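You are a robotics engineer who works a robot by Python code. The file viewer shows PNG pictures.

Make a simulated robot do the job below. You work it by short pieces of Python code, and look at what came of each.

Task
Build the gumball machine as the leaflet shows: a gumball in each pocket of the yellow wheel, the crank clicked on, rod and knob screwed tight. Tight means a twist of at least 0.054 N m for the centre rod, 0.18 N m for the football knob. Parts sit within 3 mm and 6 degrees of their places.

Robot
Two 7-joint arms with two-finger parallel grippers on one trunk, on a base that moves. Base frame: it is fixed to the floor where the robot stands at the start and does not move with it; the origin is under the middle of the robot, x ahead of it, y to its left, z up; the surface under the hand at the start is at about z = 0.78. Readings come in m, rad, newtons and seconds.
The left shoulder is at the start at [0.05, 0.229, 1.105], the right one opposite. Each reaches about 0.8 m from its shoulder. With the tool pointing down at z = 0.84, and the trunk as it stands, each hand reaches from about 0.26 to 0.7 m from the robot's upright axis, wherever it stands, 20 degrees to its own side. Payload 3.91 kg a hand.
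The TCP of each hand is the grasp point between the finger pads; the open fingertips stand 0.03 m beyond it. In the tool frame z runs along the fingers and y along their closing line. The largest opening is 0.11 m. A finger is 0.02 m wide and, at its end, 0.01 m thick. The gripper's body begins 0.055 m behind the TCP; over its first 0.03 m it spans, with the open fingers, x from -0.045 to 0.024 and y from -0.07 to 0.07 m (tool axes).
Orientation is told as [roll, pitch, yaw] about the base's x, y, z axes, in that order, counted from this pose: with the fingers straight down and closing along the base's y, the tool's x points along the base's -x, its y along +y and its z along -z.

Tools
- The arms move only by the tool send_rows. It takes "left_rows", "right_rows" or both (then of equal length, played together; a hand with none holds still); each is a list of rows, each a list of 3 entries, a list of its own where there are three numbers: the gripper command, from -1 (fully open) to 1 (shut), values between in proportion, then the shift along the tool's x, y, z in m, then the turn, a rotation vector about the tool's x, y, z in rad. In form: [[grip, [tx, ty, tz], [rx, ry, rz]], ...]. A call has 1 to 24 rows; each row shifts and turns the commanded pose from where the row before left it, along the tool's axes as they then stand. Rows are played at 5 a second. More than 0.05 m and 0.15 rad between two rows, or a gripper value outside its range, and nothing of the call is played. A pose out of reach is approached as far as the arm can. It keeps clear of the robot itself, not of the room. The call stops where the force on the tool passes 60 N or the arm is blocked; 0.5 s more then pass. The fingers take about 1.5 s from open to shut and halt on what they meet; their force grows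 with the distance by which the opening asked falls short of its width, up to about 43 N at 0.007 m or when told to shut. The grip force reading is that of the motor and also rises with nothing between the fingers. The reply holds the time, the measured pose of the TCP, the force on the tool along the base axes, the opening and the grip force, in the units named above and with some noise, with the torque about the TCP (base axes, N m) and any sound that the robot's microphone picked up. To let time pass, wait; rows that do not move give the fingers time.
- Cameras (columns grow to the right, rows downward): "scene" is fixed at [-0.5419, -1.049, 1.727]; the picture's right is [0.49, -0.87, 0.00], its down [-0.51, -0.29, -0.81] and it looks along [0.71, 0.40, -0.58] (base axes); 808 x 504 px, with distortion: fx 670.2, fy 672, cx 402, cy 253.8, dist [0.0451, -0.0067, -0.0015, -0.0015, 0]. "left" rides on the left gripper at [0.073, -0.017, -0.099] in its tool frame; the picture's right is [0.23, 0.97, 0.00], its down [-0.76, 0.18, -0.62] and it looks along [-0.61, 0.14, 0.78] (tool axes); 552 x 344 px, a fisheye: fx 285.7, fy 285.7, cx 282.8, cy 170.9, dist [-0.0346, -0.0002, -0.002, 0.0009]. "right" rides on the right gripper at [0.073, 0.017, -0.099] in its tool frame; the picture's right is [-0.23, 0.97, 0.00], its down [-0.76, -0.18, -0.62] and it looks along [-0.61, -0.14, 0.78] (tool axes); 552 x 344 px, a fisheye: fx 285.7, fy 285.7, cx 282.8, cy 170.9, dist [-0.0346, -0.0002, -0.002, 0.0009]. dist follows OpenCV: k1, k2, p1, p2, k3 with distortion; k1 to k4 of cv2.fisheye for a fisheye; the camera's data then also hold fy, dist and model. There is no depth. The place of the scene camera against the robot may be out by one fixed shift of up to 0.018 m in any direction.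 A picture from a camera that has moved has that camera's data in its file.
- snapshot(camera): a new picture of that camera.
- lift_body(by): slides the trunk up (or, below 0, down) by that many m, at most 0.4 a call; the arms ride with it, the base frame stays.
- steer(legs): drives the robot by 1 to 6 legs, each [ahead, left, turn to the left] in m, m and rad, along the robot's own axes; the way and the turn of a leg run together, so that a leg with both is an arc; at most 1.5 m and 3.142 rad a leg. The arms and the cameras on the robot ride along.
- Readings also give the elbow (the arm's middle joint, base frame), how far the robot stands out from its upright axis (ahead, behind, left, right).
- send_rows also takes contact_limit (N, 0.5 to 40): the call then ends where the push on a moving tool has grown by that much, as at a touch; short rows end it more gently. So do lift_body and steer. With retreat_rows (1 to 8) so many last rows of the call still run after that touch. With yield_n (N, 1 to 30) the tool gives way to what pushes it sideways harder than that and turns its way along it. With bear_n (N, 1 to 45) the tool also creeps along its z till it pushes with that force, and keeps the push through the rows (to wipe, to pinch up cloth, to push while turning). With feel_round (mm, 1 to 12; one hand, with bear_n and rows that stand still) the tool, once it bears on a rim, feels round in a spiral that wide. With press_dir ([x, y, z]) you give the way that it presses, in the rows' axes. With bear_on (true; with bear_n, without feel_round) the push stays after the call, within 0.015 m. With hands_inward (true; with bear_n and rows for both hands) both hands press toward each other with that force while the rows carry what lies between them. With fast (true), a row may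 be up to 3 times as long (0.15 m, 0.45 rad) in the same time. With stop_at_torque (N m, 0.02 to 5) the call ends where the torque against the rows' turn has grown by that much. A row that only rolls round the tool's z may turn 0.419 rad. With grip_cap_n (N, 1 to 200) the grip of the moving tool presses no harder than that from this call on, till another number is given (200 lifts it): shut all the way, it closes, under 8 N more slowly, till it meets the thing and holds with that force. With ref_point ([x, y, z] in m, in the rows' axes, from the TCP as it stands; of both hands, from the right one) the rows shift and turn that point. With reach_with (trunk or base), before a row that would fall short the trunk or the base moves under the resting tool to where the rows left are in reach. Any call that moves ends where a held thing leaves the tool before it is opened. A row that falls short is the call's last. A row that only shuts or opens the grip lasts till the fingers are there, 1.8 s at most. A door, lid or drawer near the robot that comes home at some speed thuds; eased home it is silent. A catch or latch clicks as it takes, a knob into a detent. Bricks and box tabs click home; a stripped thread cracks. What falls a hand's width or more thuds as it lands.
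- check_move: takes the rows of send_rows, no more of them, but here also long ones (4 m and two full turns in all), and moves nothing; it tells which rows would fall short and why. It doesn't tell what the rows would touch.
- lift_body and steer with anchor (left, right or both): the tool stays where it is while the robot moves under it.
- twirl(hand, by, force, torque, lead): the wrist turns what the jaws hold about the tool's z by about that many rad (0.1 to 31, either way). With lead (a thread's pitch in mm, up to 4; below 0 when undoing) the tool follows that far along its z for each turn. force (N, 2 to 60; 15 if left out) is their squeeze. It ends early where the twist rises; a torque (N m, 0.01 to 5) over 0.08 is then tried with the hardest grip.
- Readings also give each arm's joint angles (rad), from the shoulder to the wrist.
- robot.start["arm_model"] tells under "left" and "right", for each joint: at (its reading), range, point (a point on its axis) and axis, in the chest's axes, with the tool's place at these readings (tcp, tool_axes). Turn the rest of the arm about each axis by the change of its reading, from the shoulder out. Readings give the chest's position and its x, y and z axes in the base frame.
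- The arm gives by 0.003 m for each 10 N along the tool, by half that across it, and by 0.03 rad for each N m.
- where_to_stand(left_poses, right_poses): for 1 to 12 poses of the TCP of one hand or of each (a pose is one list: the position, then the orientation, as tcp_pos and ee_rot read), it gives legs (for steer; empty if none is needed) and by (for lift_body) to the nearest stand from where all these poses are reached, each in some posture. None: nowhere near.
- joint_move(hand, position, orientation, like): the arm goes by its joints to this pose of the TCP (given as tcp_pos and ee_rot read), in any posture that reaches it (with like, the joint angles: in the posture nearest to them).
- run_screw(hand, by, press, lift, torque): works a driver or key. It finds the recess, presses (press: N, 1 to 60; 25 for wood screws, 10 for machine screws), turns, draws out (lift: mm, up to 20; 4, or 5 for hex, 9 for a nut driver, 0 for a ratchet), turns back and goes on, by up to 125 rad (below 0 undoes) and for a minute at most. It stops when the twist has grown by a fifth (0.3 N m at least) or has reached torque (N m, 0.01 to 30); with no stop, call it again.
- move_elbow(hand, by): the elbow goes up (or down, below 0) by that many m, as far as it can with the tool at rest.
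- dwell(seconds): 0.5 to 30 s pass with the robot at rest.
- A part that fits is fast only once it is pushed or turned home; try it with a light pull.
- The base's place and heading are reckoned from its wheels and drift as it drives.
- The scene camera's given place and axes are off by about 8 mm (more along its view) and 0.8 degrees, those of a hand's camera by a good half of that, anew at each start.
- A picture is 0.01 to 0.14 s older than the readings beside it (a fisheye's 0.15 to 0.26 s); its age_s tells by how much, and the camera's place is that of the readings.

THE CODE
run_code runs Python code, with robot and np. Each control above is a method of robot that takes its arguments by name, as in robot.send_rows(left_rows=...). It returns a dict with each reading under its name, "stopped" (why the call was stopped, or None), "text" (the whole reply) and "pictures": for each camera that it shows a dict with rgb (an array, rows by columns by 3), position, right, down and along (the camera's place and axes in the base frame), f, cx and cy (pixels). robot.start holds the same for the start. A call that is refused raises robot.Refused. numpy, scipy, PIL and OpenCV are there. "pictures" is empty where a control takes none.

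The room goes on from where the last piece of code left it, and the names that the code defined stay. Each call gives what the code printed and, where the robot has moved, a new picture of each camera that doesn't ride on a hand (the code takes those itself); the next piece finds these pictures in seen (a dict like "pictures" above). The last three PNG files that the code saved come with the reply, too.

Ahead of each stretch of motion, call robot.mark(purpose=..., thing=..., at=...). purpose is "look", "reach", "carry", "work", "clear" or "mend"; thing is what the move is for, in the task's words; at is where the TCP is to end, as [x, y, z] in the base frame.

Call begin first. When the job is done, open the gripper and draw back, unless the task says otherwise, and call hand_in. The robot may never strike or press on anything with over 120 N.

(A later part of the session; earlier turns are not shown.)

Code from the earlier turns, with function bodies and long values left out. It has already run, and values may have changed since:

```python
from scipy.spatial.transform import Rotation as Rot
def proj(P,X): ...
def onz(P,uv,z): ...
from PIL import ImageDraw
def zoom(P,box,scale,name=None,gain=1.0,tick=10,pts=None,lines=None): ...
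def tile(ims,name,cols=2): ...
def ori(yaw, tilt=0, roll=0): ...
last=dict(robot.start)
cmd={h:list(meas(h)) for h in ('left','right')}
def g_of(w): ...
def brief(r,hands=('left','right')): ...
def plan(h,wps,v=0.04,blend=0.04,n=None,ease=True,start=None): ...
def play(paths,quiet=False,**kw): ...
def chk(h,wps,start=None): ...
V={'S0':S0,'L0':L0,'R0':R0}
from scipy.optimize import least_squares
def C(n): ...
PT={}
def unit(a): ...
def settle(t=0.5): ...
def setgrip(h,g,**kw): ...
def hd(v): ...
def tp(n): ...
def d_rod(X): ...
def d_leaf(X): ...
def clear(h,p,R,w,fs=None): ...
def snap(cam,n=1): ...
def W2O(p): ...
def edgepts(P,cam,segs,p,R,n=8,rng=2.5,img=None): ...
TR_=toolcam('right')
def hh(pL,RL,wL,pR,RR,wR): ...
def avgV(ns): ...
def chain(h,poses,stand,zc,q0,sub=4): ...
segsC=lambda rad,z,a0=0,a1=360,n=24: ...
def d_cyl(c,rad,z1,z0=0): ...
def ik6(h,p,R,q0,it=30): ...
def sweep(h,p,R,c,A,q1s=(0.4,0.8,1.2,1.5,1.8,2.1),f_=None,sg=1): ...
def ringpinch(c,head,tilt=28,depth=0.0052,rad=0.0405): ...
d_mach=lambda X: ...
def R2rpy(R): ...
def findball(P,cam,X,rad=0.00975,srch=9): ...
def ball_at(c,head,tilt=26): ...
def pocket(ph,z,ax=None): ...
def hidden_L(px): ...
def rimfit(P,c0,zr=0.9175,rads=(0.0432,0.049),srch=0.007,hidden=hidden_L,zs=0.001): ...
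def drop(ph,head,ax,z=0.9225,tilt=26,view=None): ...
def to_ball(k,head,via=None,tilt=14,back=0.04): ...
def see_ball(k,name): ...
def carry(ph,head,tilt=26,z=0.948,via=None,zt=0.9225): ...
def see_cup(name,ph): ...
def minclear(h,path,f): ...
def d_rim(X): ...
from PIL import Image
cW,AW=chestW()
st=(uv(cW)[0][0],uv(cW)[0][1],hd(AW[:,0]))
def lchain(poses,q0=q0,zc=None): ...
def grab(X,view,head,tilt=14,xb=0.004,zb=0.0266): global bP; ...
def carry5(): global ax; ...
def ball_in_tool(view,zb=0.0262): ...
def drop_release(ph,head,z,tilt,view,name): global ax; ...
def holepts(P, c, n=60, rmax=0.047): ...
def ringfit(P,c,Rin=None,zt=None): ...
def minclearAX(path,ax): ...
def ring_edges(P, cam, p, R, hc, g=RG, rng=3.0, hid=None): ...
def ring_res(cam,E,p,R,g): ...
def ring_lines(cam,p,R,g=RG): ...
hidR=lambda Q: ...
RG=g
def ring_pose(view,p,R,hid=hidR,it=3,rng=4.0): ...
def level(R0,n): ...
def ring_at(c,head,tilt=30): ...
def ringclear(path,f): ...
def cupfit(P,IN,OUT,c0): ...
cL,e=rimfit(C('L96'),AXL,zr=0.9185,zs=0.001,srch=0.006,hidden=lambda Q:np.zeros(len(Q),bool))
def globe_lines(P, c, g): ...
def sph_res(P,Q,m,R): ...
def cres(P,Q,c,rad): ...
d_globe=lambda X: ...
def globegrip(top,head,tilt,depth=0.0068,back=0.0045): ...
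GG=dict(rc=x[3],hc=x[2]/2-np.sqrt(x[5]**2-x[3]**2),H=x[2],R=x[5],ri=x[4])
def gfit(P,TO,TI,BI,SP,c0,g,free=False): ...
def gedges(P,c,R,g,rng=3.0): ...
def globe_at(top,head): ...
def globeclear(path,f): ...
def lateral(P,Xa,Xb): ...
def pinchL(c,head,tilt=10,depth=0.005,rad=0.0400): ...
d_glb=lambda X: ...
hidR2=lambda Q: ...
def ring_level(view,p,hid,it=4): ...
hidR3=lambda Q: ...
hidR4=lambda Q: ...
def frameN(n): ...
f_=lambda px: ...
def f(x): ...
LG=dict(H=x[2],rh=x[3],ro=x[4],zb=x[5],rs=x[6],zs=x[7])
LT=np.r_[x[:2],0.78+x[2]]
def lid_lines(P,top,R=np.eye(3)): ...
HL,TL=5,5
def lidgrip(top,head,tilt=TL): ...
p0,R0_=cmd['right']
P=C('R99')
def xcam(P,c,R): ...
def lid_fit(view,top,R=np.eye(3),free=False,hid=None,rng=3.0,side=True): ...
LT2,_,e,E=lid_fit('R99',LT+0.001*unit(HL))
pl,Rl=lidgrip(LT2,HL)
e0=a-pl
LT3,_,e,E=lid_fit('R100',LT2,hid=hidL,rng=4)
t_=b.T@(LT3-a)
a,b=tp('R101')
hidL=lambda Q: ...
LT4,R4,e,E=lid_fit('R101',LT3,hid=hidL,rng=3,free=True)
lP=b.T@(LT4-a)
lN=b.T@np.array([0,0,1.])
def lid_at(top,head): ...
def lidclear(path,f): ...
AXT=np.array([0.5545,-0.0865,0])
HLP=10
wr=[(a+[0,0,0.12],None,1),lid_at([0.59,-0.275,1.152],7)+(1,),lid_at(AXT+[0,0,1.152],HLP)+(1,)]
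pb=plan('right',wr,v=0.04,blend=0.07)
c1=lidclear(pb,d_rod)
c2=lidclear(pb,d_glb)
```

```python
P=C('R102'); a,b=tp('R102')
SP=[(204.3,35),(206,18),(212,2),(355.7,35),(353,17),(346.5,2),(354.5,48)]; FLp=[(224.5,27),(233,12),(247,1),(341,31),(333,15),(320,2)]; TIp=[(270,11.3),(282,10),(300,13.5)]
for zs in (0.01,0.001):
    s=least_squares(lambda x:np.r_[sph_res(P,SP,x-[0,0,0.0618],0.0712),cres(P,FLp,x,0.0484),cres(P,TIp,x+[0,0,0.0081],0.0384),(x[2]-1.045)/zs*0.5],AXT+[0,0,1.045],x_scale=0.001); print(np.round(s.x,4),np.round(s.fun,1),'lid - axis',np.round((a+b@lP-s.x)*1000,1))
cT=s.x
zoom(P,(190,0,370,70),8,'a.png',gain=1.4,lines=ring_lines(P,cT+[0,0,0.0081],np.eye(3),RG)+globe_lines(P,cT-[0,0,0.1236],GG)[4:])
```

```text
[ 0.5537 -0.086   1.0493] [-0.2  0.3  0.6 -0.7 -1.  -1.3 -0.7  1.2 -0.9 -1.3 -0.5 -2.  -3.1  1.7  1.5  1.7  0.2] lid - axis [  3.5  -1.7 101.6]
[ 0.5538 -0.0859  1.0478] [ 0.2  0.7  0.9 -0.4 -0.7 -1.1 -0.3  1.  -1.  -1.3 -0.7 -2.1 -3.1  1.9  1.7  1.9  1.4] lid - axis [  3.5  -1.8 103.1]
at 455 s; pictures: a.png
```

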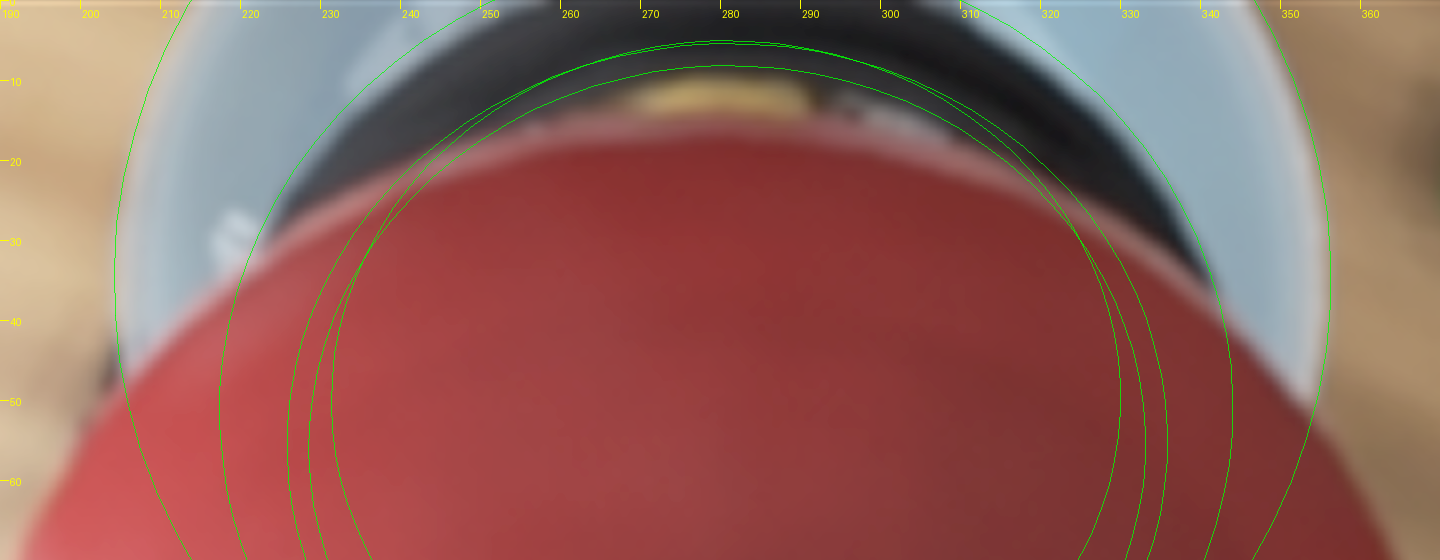

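```python
p0,R0_=cmd['right']; dxy=np.array([-0.0023,0.0017,0])
path=[(p0+dxy*min(1,k/2)+[0,0,-d],R0_,1) for k,d in zip(range(1,9),(0.005,0.010,0.015,0.020,0.025,0.030,0.035,0.039))]
r=play({'right':path},contact_limit=3)
V['R103']=snap('right',8); V['L111']=snap('left',8); a,b=tp('R103'); print(np.round(a+b@lP,4))
zoom(C('R103'),(150,0,410,200),5,'a.png',gain=1.2)
zoom(C('L111'),(160,160,310,255),9,'b.png',gain=0.8)
```

```text
> right joints allow a turn about the tool's z of: [5.411, -1.047]
  > stops so far: 1
t=456.8 stop=None
 right p=[ 0.5554 -0.0927  1.133 ] rpy=[ 0.  -4.6  8.7] F=[-0.7, 0.1, -1.4] T=[-0.01, 0.0, -0.03] open=0.0264 gf=24.8 q=[ 1.75  0.07 -1.48  1.57 -1.47  1.65 -1.89]
  err right [ 2.4 -1.4  0.3] [-0.02  0.2  -0.2 ]
[ 0.5541 -0.0858  1.1139]
at 457 s; pictures: scene, a.png, b.png
```

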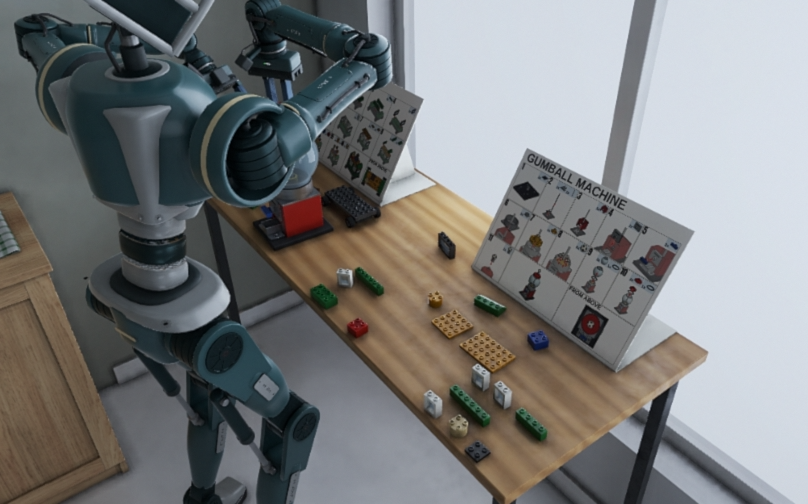

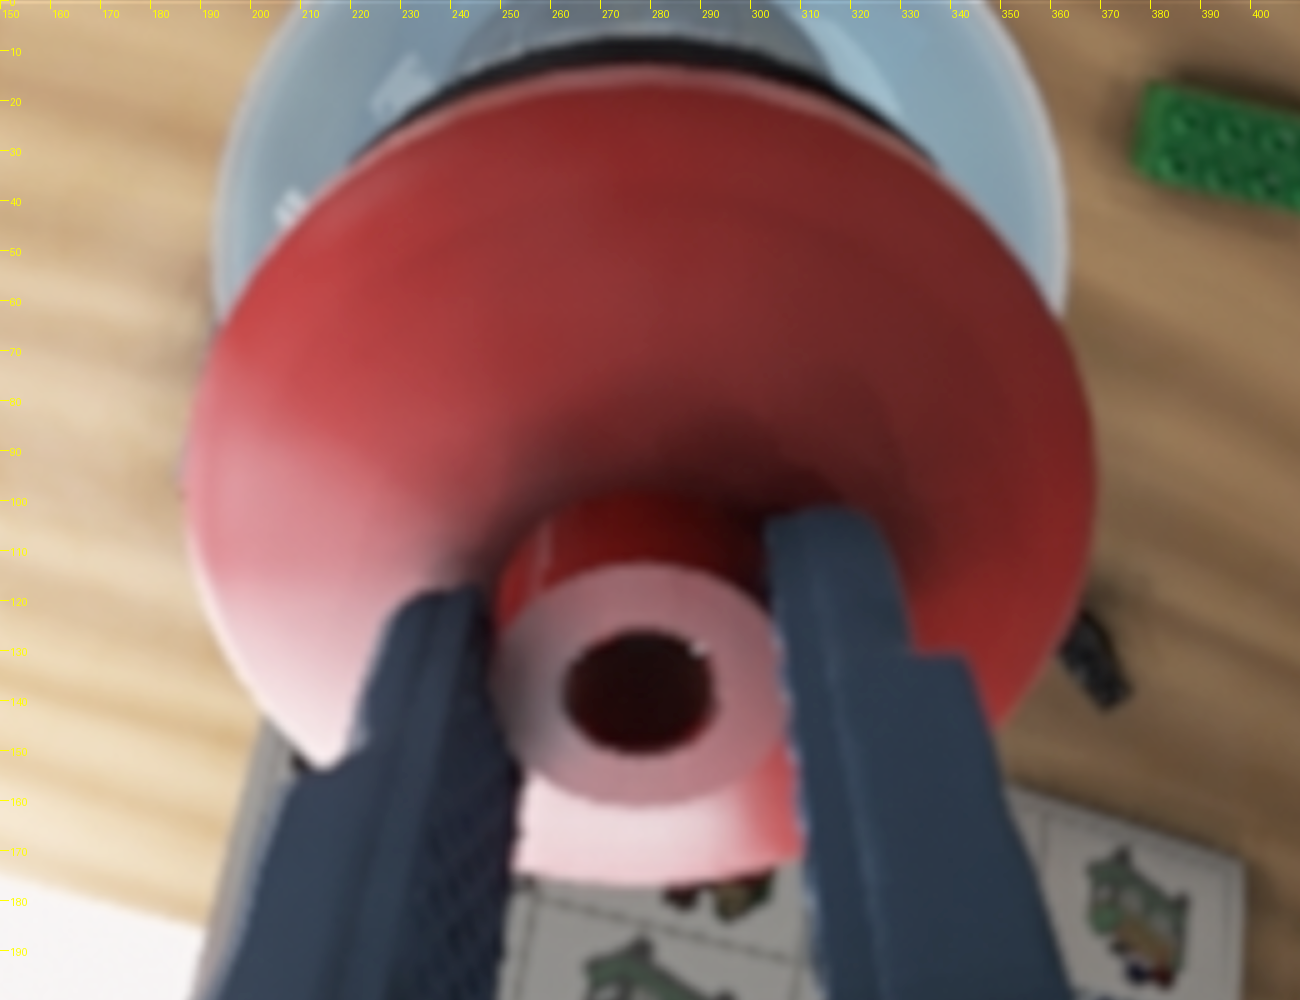

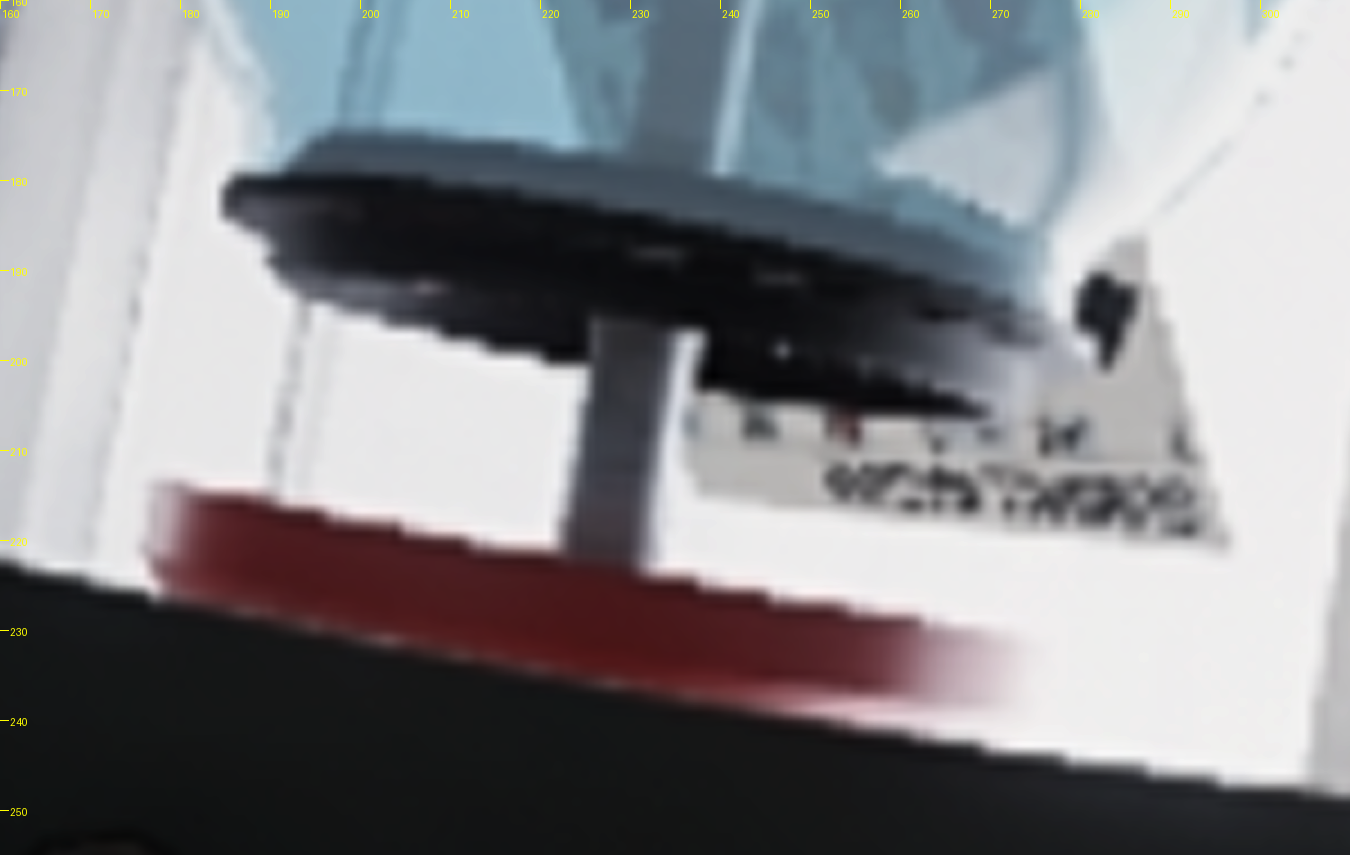

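```python
PL=C('L111'); print(np.round((f_([(176.7,214),(176,221),(275,232),(222.3,221),(233.6,222.5)])-cL)*1000,1))
p0,R0_=cmd['right']; dxy=np.array([0.0008,0.0,0])
path=[(p0+dxy*min(1,k/2)+[0,0,-d],R0_,1) for k,d in zip(range(1,5),(0.004,0.008,0.0115,0.0135))]
r=play({'right':path},contact_limit=3)
V['R104']=snap('right',8); V['L112']=snap('left',8); a,b=tp('R104'); print(np.round(a+b@lP,4))
zoom(C('R104'),(240,105,320,170),14,'a.png',gain=1.6)
zoom(C('L112'),(160,160,310,255),9,'b.png',gain=0.7)
```

```text
[[-51.4  -0.  162.3]
 [-50.9  -0.  169.3]
 [ 48.8  -0.  162.1]
 [ -4.8  -0.  160.2]
 [  6.5  -0.  159.6]]
  > right joints allow a turn about the tool's z of: [4.887, -1.047]
  > stops so far: 1
t=458.0 stop=None
 right p=[ 0.5552 -0.092   1.1193] rpy=[ 0.  -4.6  8.7] F=[0.4, 0.2, -0.4] T=[-0.01, -0.03, -0.03] open=0.0264 gf=25.3 q=[ 1.73  0.07 -1.5   1.58 -1.49  1.63 -1.88]
  err right [ 1.4 -0.7  0.1] [-0.02  0.2  -0.2 ]
[ 0.5539 -0.0847  1.0988]
at 458 s; pictures: scene, a.png, b.png
```

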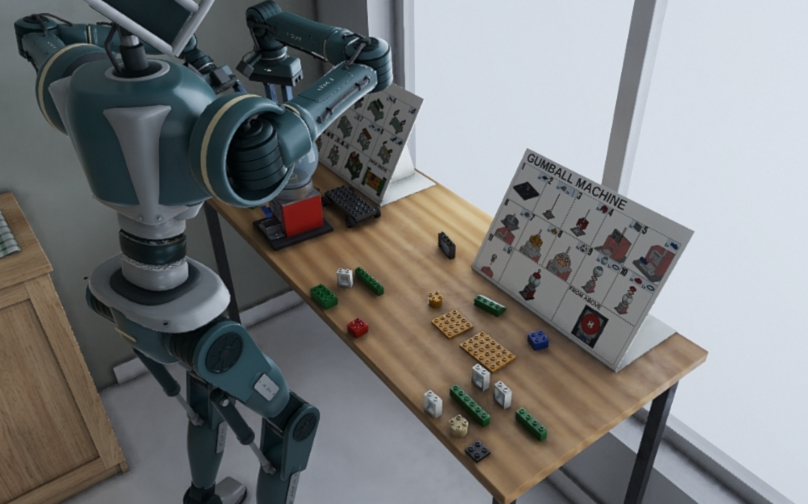

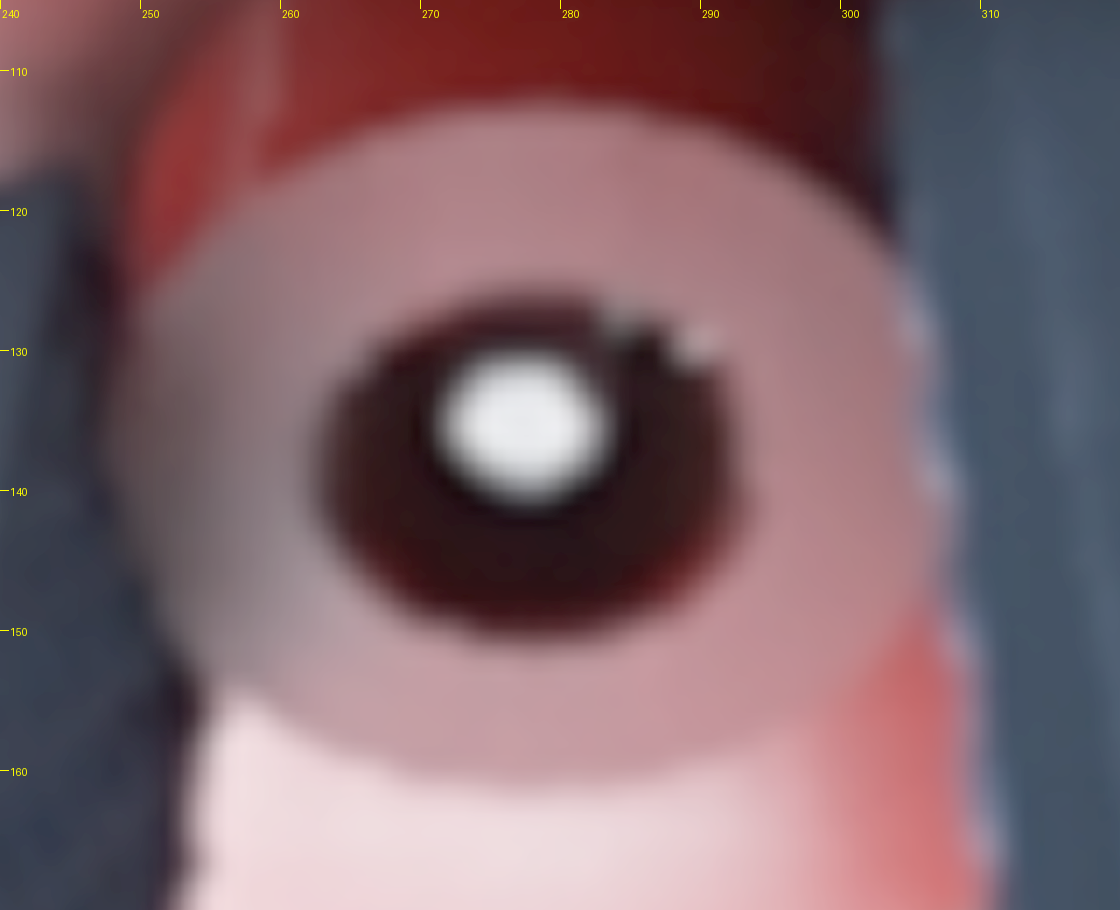

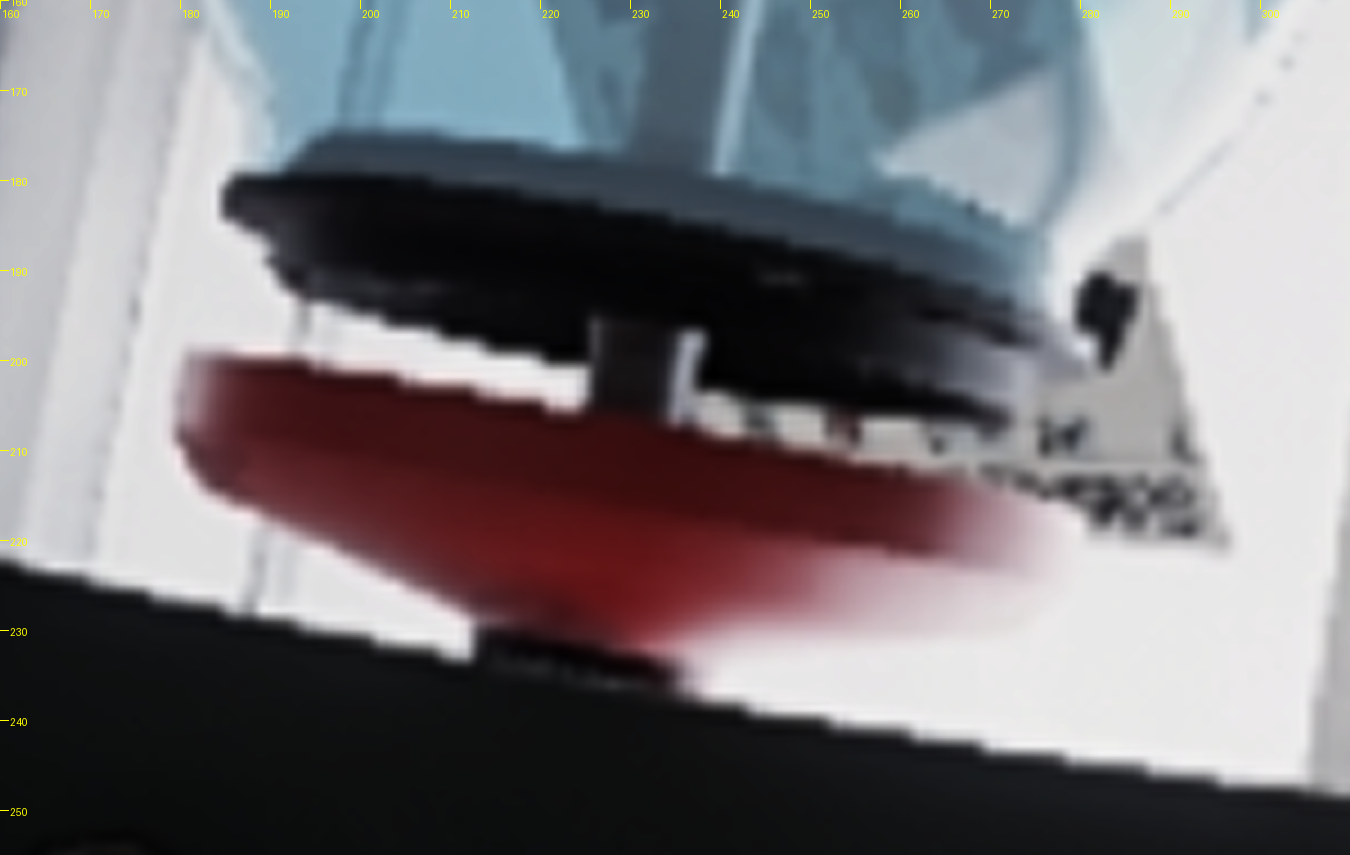

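```python
p0,R0_=cmd['right']; dxy=np.array([0.0002,0.0,0])
path=[(p0+dxy+[0,0,-d],R0_,1) for d in (0.003,0.006,0.0095,0.013,0.016,0.018,0.020,0.0215)]
r=play({'right':path},contact_limit=3.5)
V['R105']=snap('right',8); V['L113']=snap('left',8); a,b=tp('R105'); print(np.round(a+b@lP,4))
zoom(C('R105'),(220,90,340,200),8,'a.png',gain=1.4)
zoom(C('L113'),(160,150,310,255),9,'b.png',gain=0.8)
```

```text
> right joints allow a turn about the tool's z of: [4.887, -1.047]
  > stops so far: 1
  > stopped in row 7 (right hand): the force on the tool changed by as much as was asked; the commanded pose now lies on the row's line, as far along as the tool got
t=459.9 stop=stopped in row 7 (right hand): the force on the tool changed by as much as was asked; the commanded pose now lies on the row's line, as far along as the tool got
 right p=[ 0.5562 -0.0932  1.1044] rpy=[ 0.  -4.8  8.7] F=[0.2, 0.5, -0.1] T=[0.03, -0.05, 0.0] open=0.0264 gf=25.1 q=[ 1.71  0.07 -1.52  1.59 -1.51  1.61 -1.88]
  err right [0. 0. 0.] [0. 0. 0.]
[ 0.5549 -0.0839  1.0857]
at 460 s; pictures: scene, a.png, b.png
```

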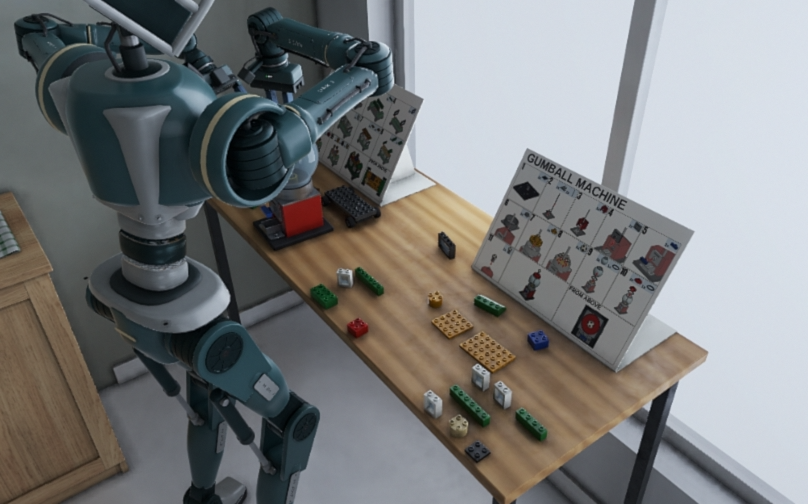

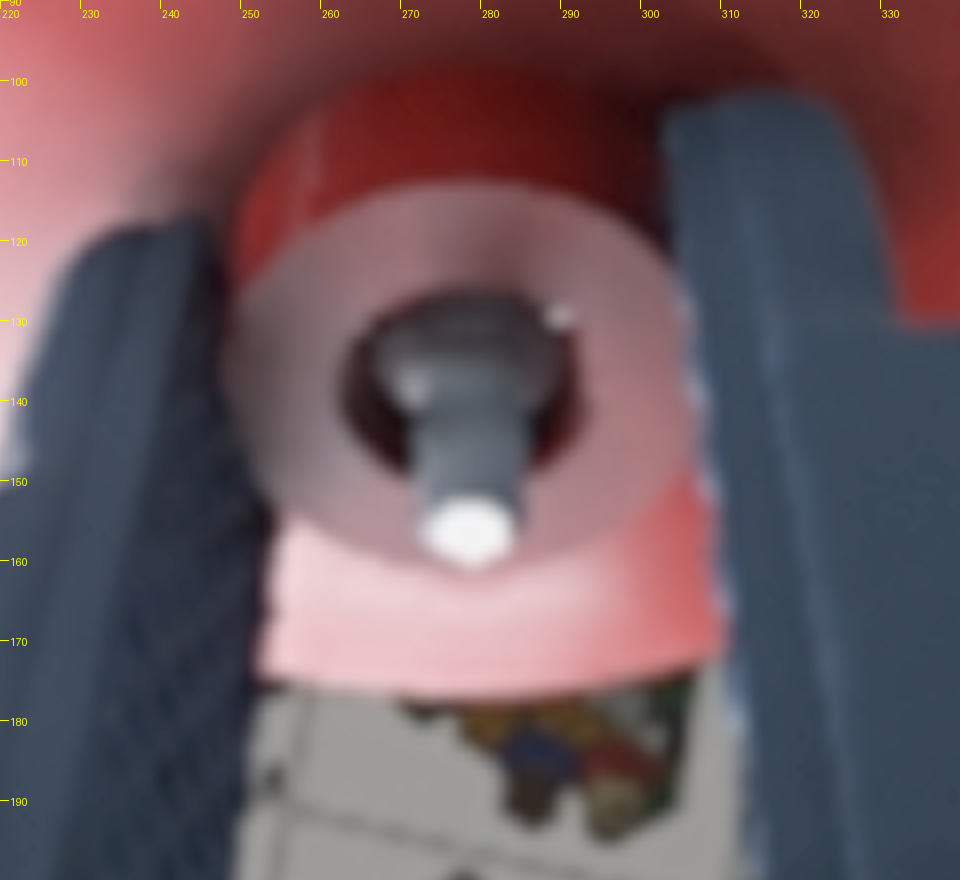

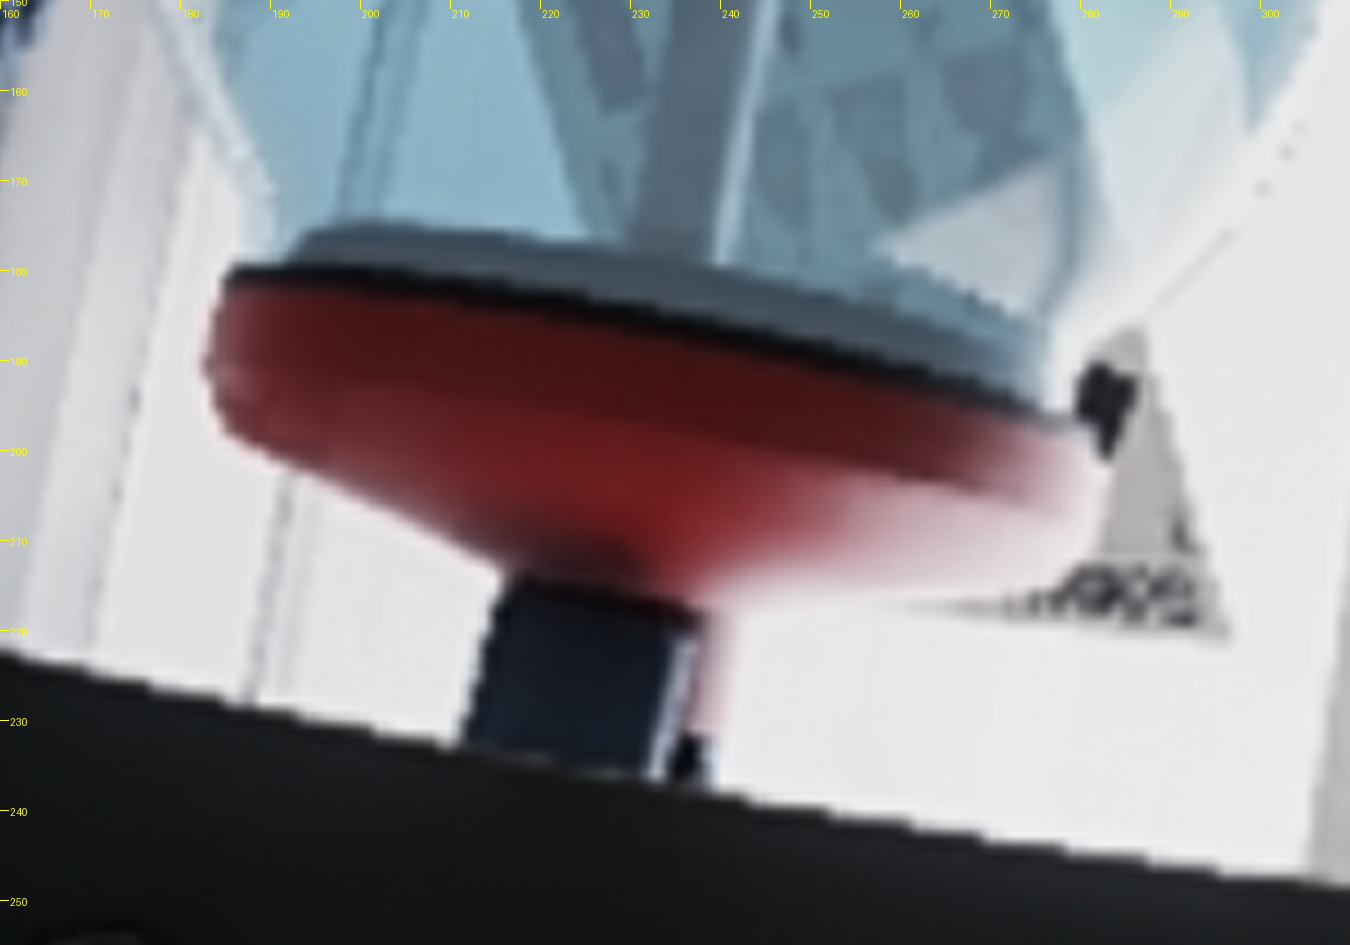

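```python
KN=PT['knob'].copy(); out=[]
for k in V:
    if k[0] in 'LR' and k[1:].isdigit():
        P=C(k); d=KN-P['position']; 
        if d@P['along']/np.linalg.norm(d)>0.5:
            q=proj(P,KN[None])[0]
            if 30<q[0]<520 and 20<q[1]<215 and np.linalg.norm(d)<0.40: out.append((k,np.round(q).astype(int).tolist(),round(float(np.linalg.norm(d)),3),round(np.degrees(np.arcsin(-d[2]/np.linalg.norm(d))))))
print(out)
ims=[]
for k,_,_,_ in sorted(out,key=lambda o:o[2])[:12]:
    P=C(k); q=proj(P,(KN-[0,0,0.008])[None])[0]; s=0.04*P['f']/np.linalg.norm(KN-P['position'])
    I=zoom(P,(q[0]-s,q[1]-s,q[0]+s,q[1]+s),230/s,gain=1.2); ImageDraw.Draw(I).text((200,440),k,fill=(0,255,0)); ims.append(I)
tile(ims,'a.png',cols=4)
```

```text
[('R6', [504, 203], 0.256, 29), ('R7', [510, 212], 0.251, 27), ('R8', [511, 213], 0.251, 26), ('R18', [410, 79], 0.397, 59), ('R19', [145, 59], 0.39, 59), ('L33', [110, 129], 0.321, 31), ('L34', [110, 129], 0.321, 31), ('L35', [111, 122], 0.319, 29), ('L36', [112, 121], 0.317, 29), ('L37', [104, 124], 0.313, 27), ('L38', [98, 93], 0.312, 29), ('L39', [103, 40], 0.289, 21), ('L44', [124, 69], 0.32, 20), ('R44', [370, 31], 0.266, 30), ('L45', [115, 73], 0.312, 20), ('R45', [374, 39], 0.269, 29), ('L46', [115, 75], 0.31, 21), ('R46', [374, 39], 0.269, 29), ('L47', [115, 75], 0.309, 21), ('R56', [346, 112], 0.342, 31), ('R57', [351, 124], 0.331, 29), ('R58', [349, 124], 0.333, 29), ('R63', [322, 55], 0.345, 31), ('R64', [327, 72], 0.332, 27), ('R65', [324, 71], 0.332, 27), ('R66', [327, 79], 0.332, 25), ('R67', [327, 79], 0.332, 25), ('L86', [425, 106], 0.34, 38), ('L87', [425, 122], 0.325, 35), ('L88', [425, 122], 0.325, 35), ('L90', [322, 127], 0.376, 34), ('L91', [321, 144], 0.365, 31), ('L93', [243, 102], 0.374, 34), ('L94', [239, 120], 0.357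, 31), ('L95', [239, 120], 0.357, 31), ('R78', [347, 94], 0.351, 34), ('R79', [350, 105], 0.344, 32), ('R80', [350, 105], 0.344, 32)]
at 460 s; pictures: a.png
```

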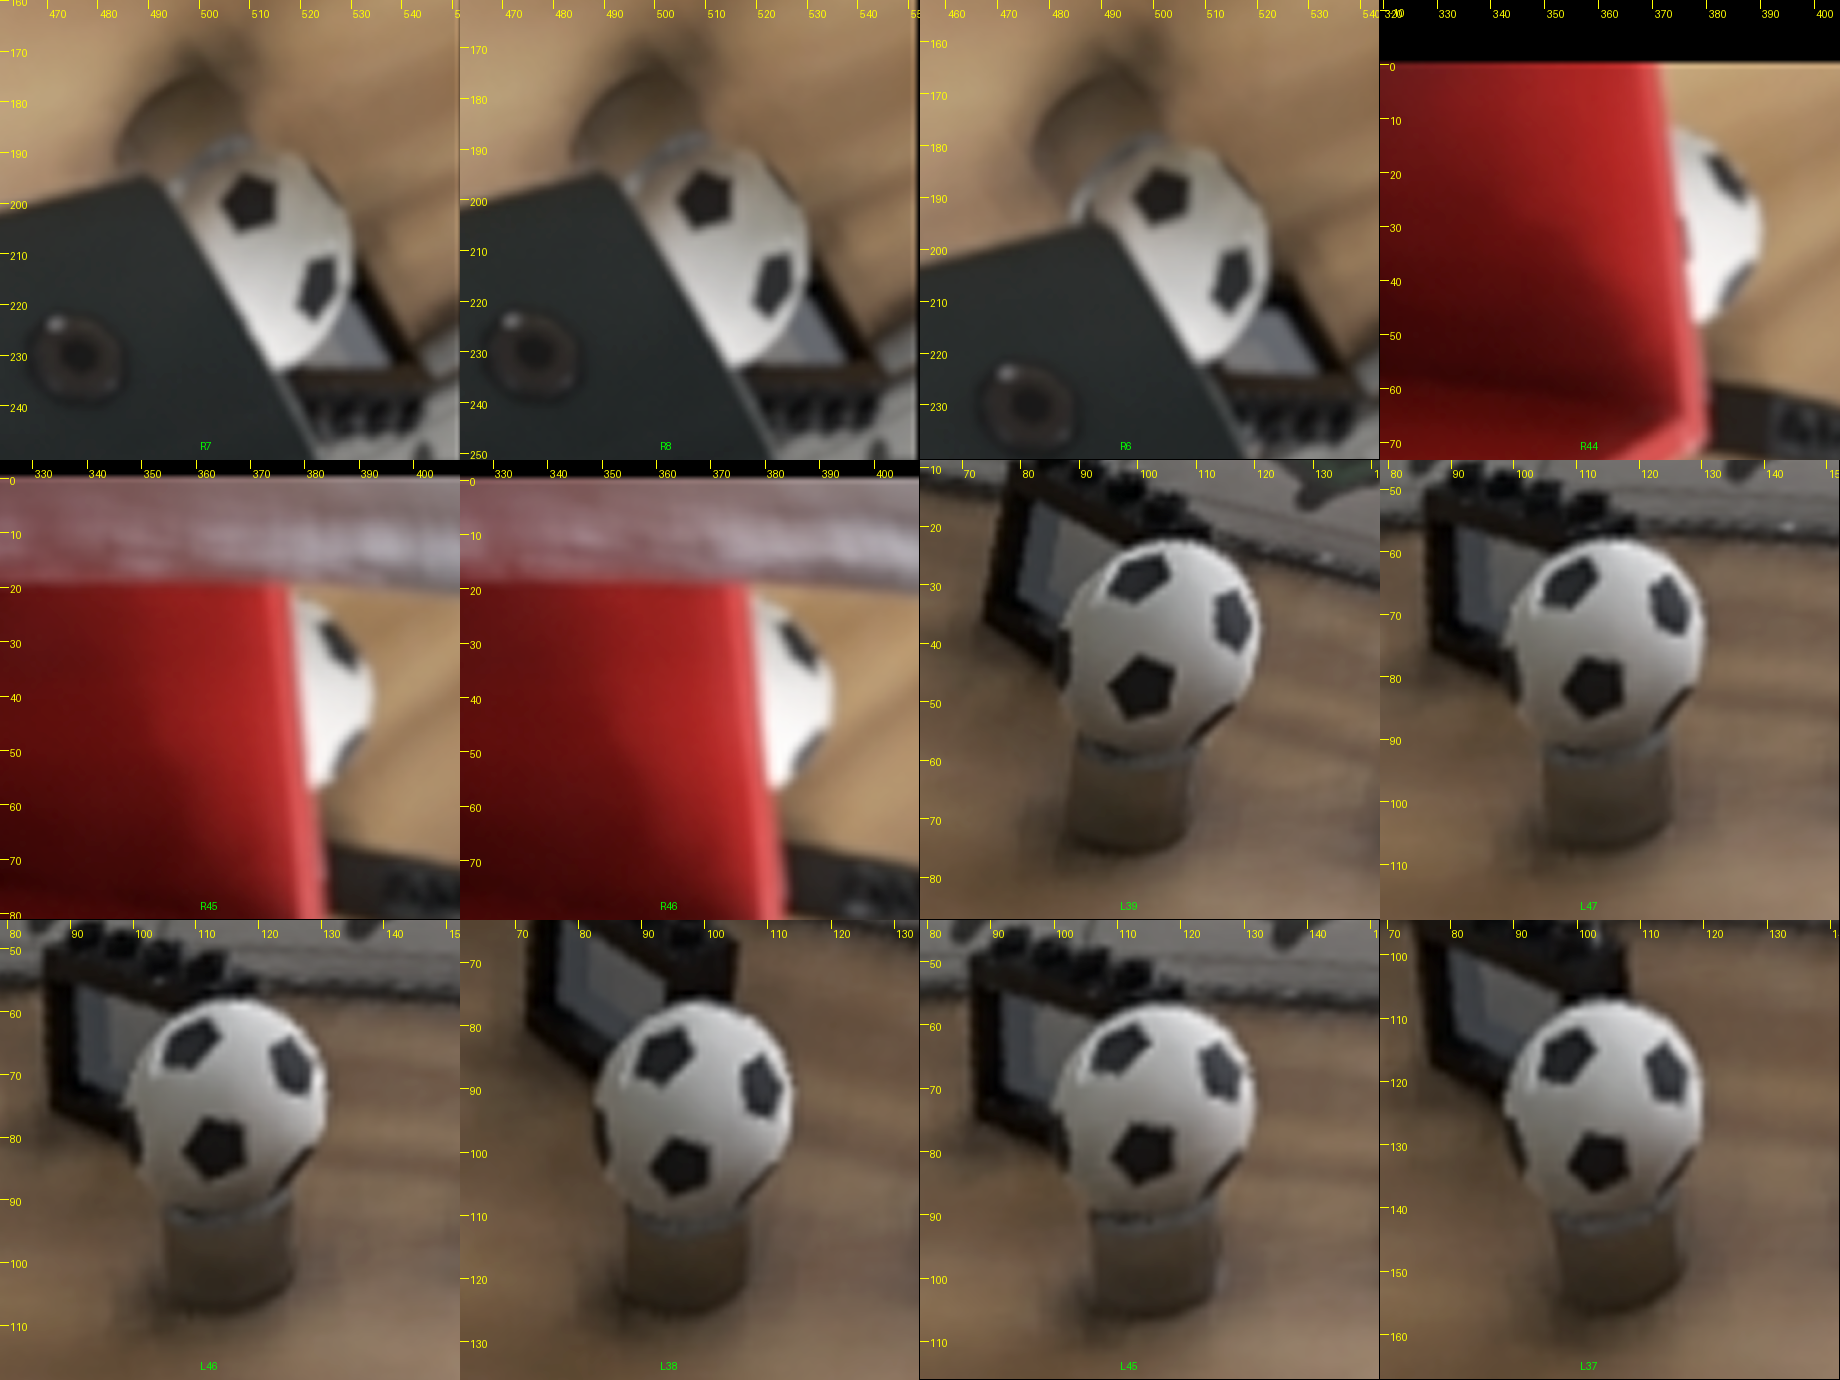

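```python
obs={'R96':(322.3,88),'R97':(324.5,93.3),'R88':(342.5,78.5),'R89':(342.5,87.5)}
for k,q in obs.items(): print(k,np.round(onz(C(k),np.array([q]),0.813)[0],4))
P=C('L93'); print('window',np.round(onz(P,np.array([(214,93),(222,96)],float),0.78),3),np.round(onz(P,np.array([(199,130),(213,112)],float),0.824),3),'brown',np.round(onz(P,np.array([(213,64)],float),0.802),3))
P=C('R97'); print('window top',np.round(onz(P,np.array([(323,122),(345,141)],float),0.824),3))
qr=np.array(last['right_joint angles']); ql=np.array(last['left_joint angles']); print(qr,ql)
p0,R0_=cmd['right']; AXT=np.array([0.5548,-0.0855,0])
for hdg,tl in ((70,42),(55,42),(45,42)):
    RW=(AXT-0.145*unit(hdg)+[0,0,1.115],ori(hdg,tl,0))
    wr=[(p0+[0,0,0.045],R0_),(AXT-0.07*unit(hdg+10)+[0,0,1.145],ori(30,20,0)),RW]
    chk('right',wr); oo=chain('right',wr,st,cW[2],qr); print(hdg,[(round(float(o[1]),1),round(float(o[2]),2)) for o in oo],np.round(oo[-1][0],2))
def knobgrip(c,head,zk=0.014): R=ori(head,0,0); return np.array(c)-R@[0,0,zk],R
for hdg in (-70,-45,-20):
    pk,Rk=knobgrip(KN,hdg)
    wl=[(np.array([0.65,0.07,0.97]),ori(-80,15,0)),(pk+[0,0,0.05],Rk),(pk,Rk),(pk+[0,0,0.1],Rk),knobgrip([0.66,0.0,1.16],-30),knobgrip(AXT+[0,0,1.155],-25),knobgrip(AXT+[0,0,1.114],-25)]
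    chk('left',wl); oo=lchain(wl,ql); print(hdg,[(round(float(o[1]),1),round(float(o[2]),2)) for o in oo],np.round(oo[-1][0],2))
    clear('left',pk,Rk,0.05,{'globe':d_glb,'leaf':d_leaf,'mach':d_mach})
```

```text
R96 [0.686  0.0333 0.813 ]
R97 [0.6857 0.034  0.813 ]
R88 [0.6872 0.0328 0.813 ]
R89 [0.6885 0.0327 0.813 ]
window [[0.748 0.037 0.78 ]
 [0.74  0.047 0.78 ]] [[0.782 0.064 0.824]
 [0.73  0.027 0.824]] brown [[ 0.695 -0.037  0.802]]
window top [[0.731 0.031 0.824]
 [0.775 0.071 0.824]]
[ 1.71   0.07  -1.515  1.59  -1.511  1.607 -1.876] [ 1.866  1.309 -2.009  1.939  2.211 -1.    -1.1  ]
right hand would fall short: row 3 (row 3: joint 7 at its end (1 is at the shoulder); short by 0.007 m and 0.07 rad; another posture of the arm reaches the last pose; with reach_with the robot looks for a place from which the rows are in reach)
70 [(0.0, 0.42), (0.0, 0.53), (26.8, 0.02)] [ 1.51  0.97 -1.4   2.28 -1.52  0.95 -2.98]
every row is in reach
55 [(0.0, 0.42), (0.0, 0.48), (0.6, 0.02)] [ 1.71  0.92 -1.59  2.49 -1.87  0.94 -2.47]
right hand would fall short: row 3 (row 3: joint 4 at its end (1 is at the shoulder); short by 0.014 m and 0.07 rad; the last pose is in reach with the trunk moved by -0.1 m; with reach_with the robot looks for a place from which the rows are in reach)
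45 [(0.0, 0.42), (0.0, 0.46), (54.4, 0.02)] [ 1.76  0.79 -1.61  2.49 -2.06  1.1  -2.04]
left hand would fall short: row 6, 7 (row 6: the arm would meet the other arm; short by 0.086 m and 0.07 rad; the last pose is in reach with the trunk moved by -0.25 m; with reach_with the robot looks for a place from which the rows are in reach)
-70 [(0.0, 0.61), (0.0, 0.65), (0.0, 0.73), (0.0, 0.69), (0.0, 0.31), (0.0, 0.42), (0.0, 0.49)] [ 1.94  0.49 -1.72  1.85  1.89 -1.51  0.97]
 | globe: body 54 block 86 cam 98 fing 98 wrist 68 | leaf: body 134 block 147 cam 224 fing 123 wrist 174 | mach: body 59 block 82 cam 119 fing 82 wrist 90
left hand would fall short: row 6, 7 (row 6: the arm would meet the other arm; short by 0.085 m and 0.07 rad; the last pose is in reach with the trunk moved by -0.25 m; with reach_with the robot looks for a place from which the rows are in reach)
-45 [(0.0, 0.61), (0.0, 0.64), (0.0, 0.73), (0.0, 0.69), (0.0, 0.31), (0.0, 0.42), (0.0, 0.49)] [ 1.94  0.49 -1.72  1.85  1.89 -1.51  0.97]
 | globe: body 59 block 99 cam 81 fing 98 wrist 67 | leaf: body 147 block 143 cam 228 fing 133 wrist 174 | mach: body 59 block 99 cam 100 fing 78 wrist 89
left hand would fall short: row 6, 7 (row 6: the arm would meet the other arm; short by 0.086 m and 0.052 rad; the last pose is in reach with the trunk moved by -0.25 m; with reach_with the robot looks for a place from which the rows are in reach)
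-20 [(0.0, 0.61), (0.0, 0.64), (0.0, 0.72), (0.0, 0.69), (0.0, 0.31), (0.0, 0.42), (0.0, 0.49)] [ 1.94  0.49 -1.72  1.85  1.89 -1.51  0.97]
 | globe: body 55 block 110 cam 53 fing 99 wrist 67 | leaf: body 161 block 145 cam 228 fing 143 wrist 174 | mach: body 58 block 109 cam 71 fing 78 wrist 89
at 460 s; pictures: scene
```

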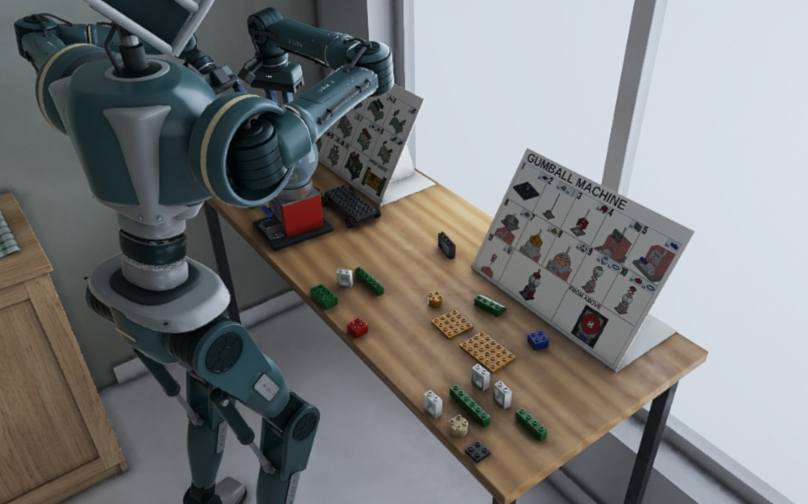

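```python
KN=np.array([0.6868,0.0330,0.813])
for pos,hdg,tl in (((0.575,-0.245,1.11),45,42),((0.59,-0.25,1.11),40,42),((0.58,-0.24,1.11),35,42)):
    RW=(np.array(pos),ori(hdg,tl,0))
    wr=[(p0+[0,0,0.04],R0_),(AXT+[0.012,-0.08,1.145],ori(22,20,0)),RW]
    chk('right',wr); oo=chain('right',wr,st,cW[2],qr); print(hdg,[(round(float(o[1]),1),round(float(o[2]),2)) for o in oo],np.round(oo[-1][0],2))
    Pn=dict(TR_); Pn['position']=RW[0]+RW[1]@TR_['position']
    for k in ('right','down','along'): Pn[k]=RW[1]@TR_[k]
    print(np.round(proj(Pn,np.array([AXT+[0,0,z] for z in (1.05,1.081,1.097,1.12,1.15)]))),round(hd(AXT-Pn['position'])),np.linalg.norm((AXT-Pn['position'])[:2]))
    print(min(hh(*knobgrip(AXT+[0,0,1.114],h_),0.04,*RW,0.04)[0][0] for h_ in range(-180,180,30)))
```

```text
every row is in reach
45 [(0.0, 0.43), (0.0, 0.6), (0.0, 0.32)] [ 1.7   0.92 -1.64  2.2  -1.83  0.89 -2.62]
[[439.  89.]
 [450. 124.]
 [455. 143.]
 [462. 171.]
 [468. 209.]] 73 0.23443032114195744
56
every row is in reach
40 [(0.0, 0.43), (0.0, 0.6), (0.0, 0.35)] [ 1.71  0.9  -1.65  2.17 -1.88  0.91 -2.52]
[[469.  77.]
 [481. 113.]
 [487. 133.]
 [494. 162.]
 [501. 202.]] 75 0.22884699354612892
51
every row is in reach
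35 [(0.0, 0.43), (0.0, 0.6), (0.0, 0.29)] [ 1.73  0.86 -1.66  2.22 -1.99  0.98 -2.31]
[[466.  71.]
 [480. 109.]
 [486. 130.]
 [494. 161.]
 [501. 203.]] 70 0.21562623382143692
42
at 460 s; pictures: scene
```

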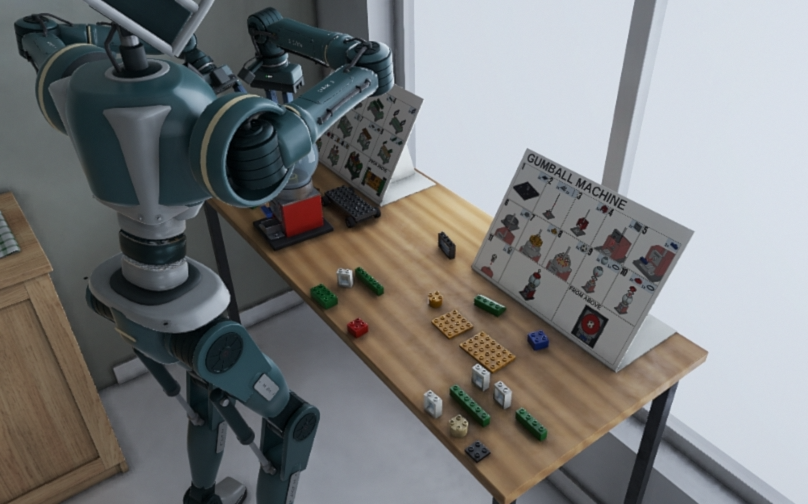

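```python
RW=(np.array([0.572,-0.262,1.11]),ori(47,42,0)); HK=-25
cmd['right'][0]=tp('R105')[0]; cmd['left'][0]=tp('L113')[0]; p0,R0_=cmd['right']
wr=[(p0+[0,0,0.05],R0_,g_of(0.045)),(AXT+[0.012,-0.09,1.15],ori(22,20,0),g_of(0.045)),RW+(g_of(0.04),)]
pb=plan('right',wr,v=0.03,blend=0.02,start=(p0,R0_,g_of(0.04)))
pk,Rk=knobgrip(KN,HK)
wl=[(np.array([0.655,0.075,0.975]),ori(-55,14,0),g_of(0.065)),(pk+[0,0,0.052],Rk,g_of(0.052))]
pa=plan('left',wl,v=0.04,blend=0.05)
d_top=lambda X:np.minimum(np.minimum(d_cyl(AXT,0.004,1.099)(X),d_cyl(AXT,0.014,1.083)(X)),d_cyl(AXT,0.05,1.062)(X))
print(len(pa),len(pb),minclear('right',pb,d_top),minclear('left',pa,d_glb),minclear('left',pa,d_leaf).min()); chk('right',wr); chk('left',wl)
assert minclear('right',pb,d_top).min()>5 and minclear('left',pa,d_glb).min()>30
robot.mark(purpose='clear',thing='red lid',at=W2O(RW[0]))
r=setgrip('right',g_of(0.04),quiet=True); brief(r,['right']); assert r['right_opening']>0.036
robot.mark(purpose='reach',thing='football knob',at=W2O(pk))
r=play({'left':pa,'right':pb},quiet=True); settle(); brief(last,['left','right'])
V['L114']=snap('left',8); V['R106']=snap('right',8)
zoom(C('L114'),(190,20,390,180),6,'a.png',gain=1.3)
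Image.fromarray(C('R106')['rgb']).resize((1104,688)).save('b.png')
```

```text
13 14 [ 8. 25. 25. 25. 37. 54. 56. 57. 62. 68. 75. 83. 89. 93.] [84. 74. 65. 61. 62. 67. 68. 60. 54. 52. 46. 44. 43.] 161.0
every row is in reach
every row is in reach
t=460.4 stop=None
 right p=[ 0.5561 -0.0931  1.1043] rpy=[ 0.  -4.9  8.7] F=[-1.2, -0.2, 0.4] T=[0.01, 0.0, 0.01] open=0.0404 gf=0.1 q=[ 1.71  0.07 -1.52  1.59 -1.51  1.61 -1.88]
t=464.3 stop=None
 left p=[0.6907 0.0252 0.8805] rpy=[ -0.2  -0.1 -25.7] F=[-0.3, 1.1, 0.5] T=[0.02, 0.01, -0.03] open=0.0525 gf=0.1 q=[ 1.6   0.51 -2.17  1.34  1.76 -1.01  0.42]
 right p=[ 0.5708 -0.2709  1.11  ] rpy=[ -0.2 -41.9  46.2] F=[-0.4, -0.9, 0.1] T=[0.01, 0.0, 0.0] open=0.0395 gf=0.0 q=[ 1.49  0.98 -1.39  2.2  -1.78  0.99 -2.78]
at 464 s; pictures: scene, a.png, b.png
```

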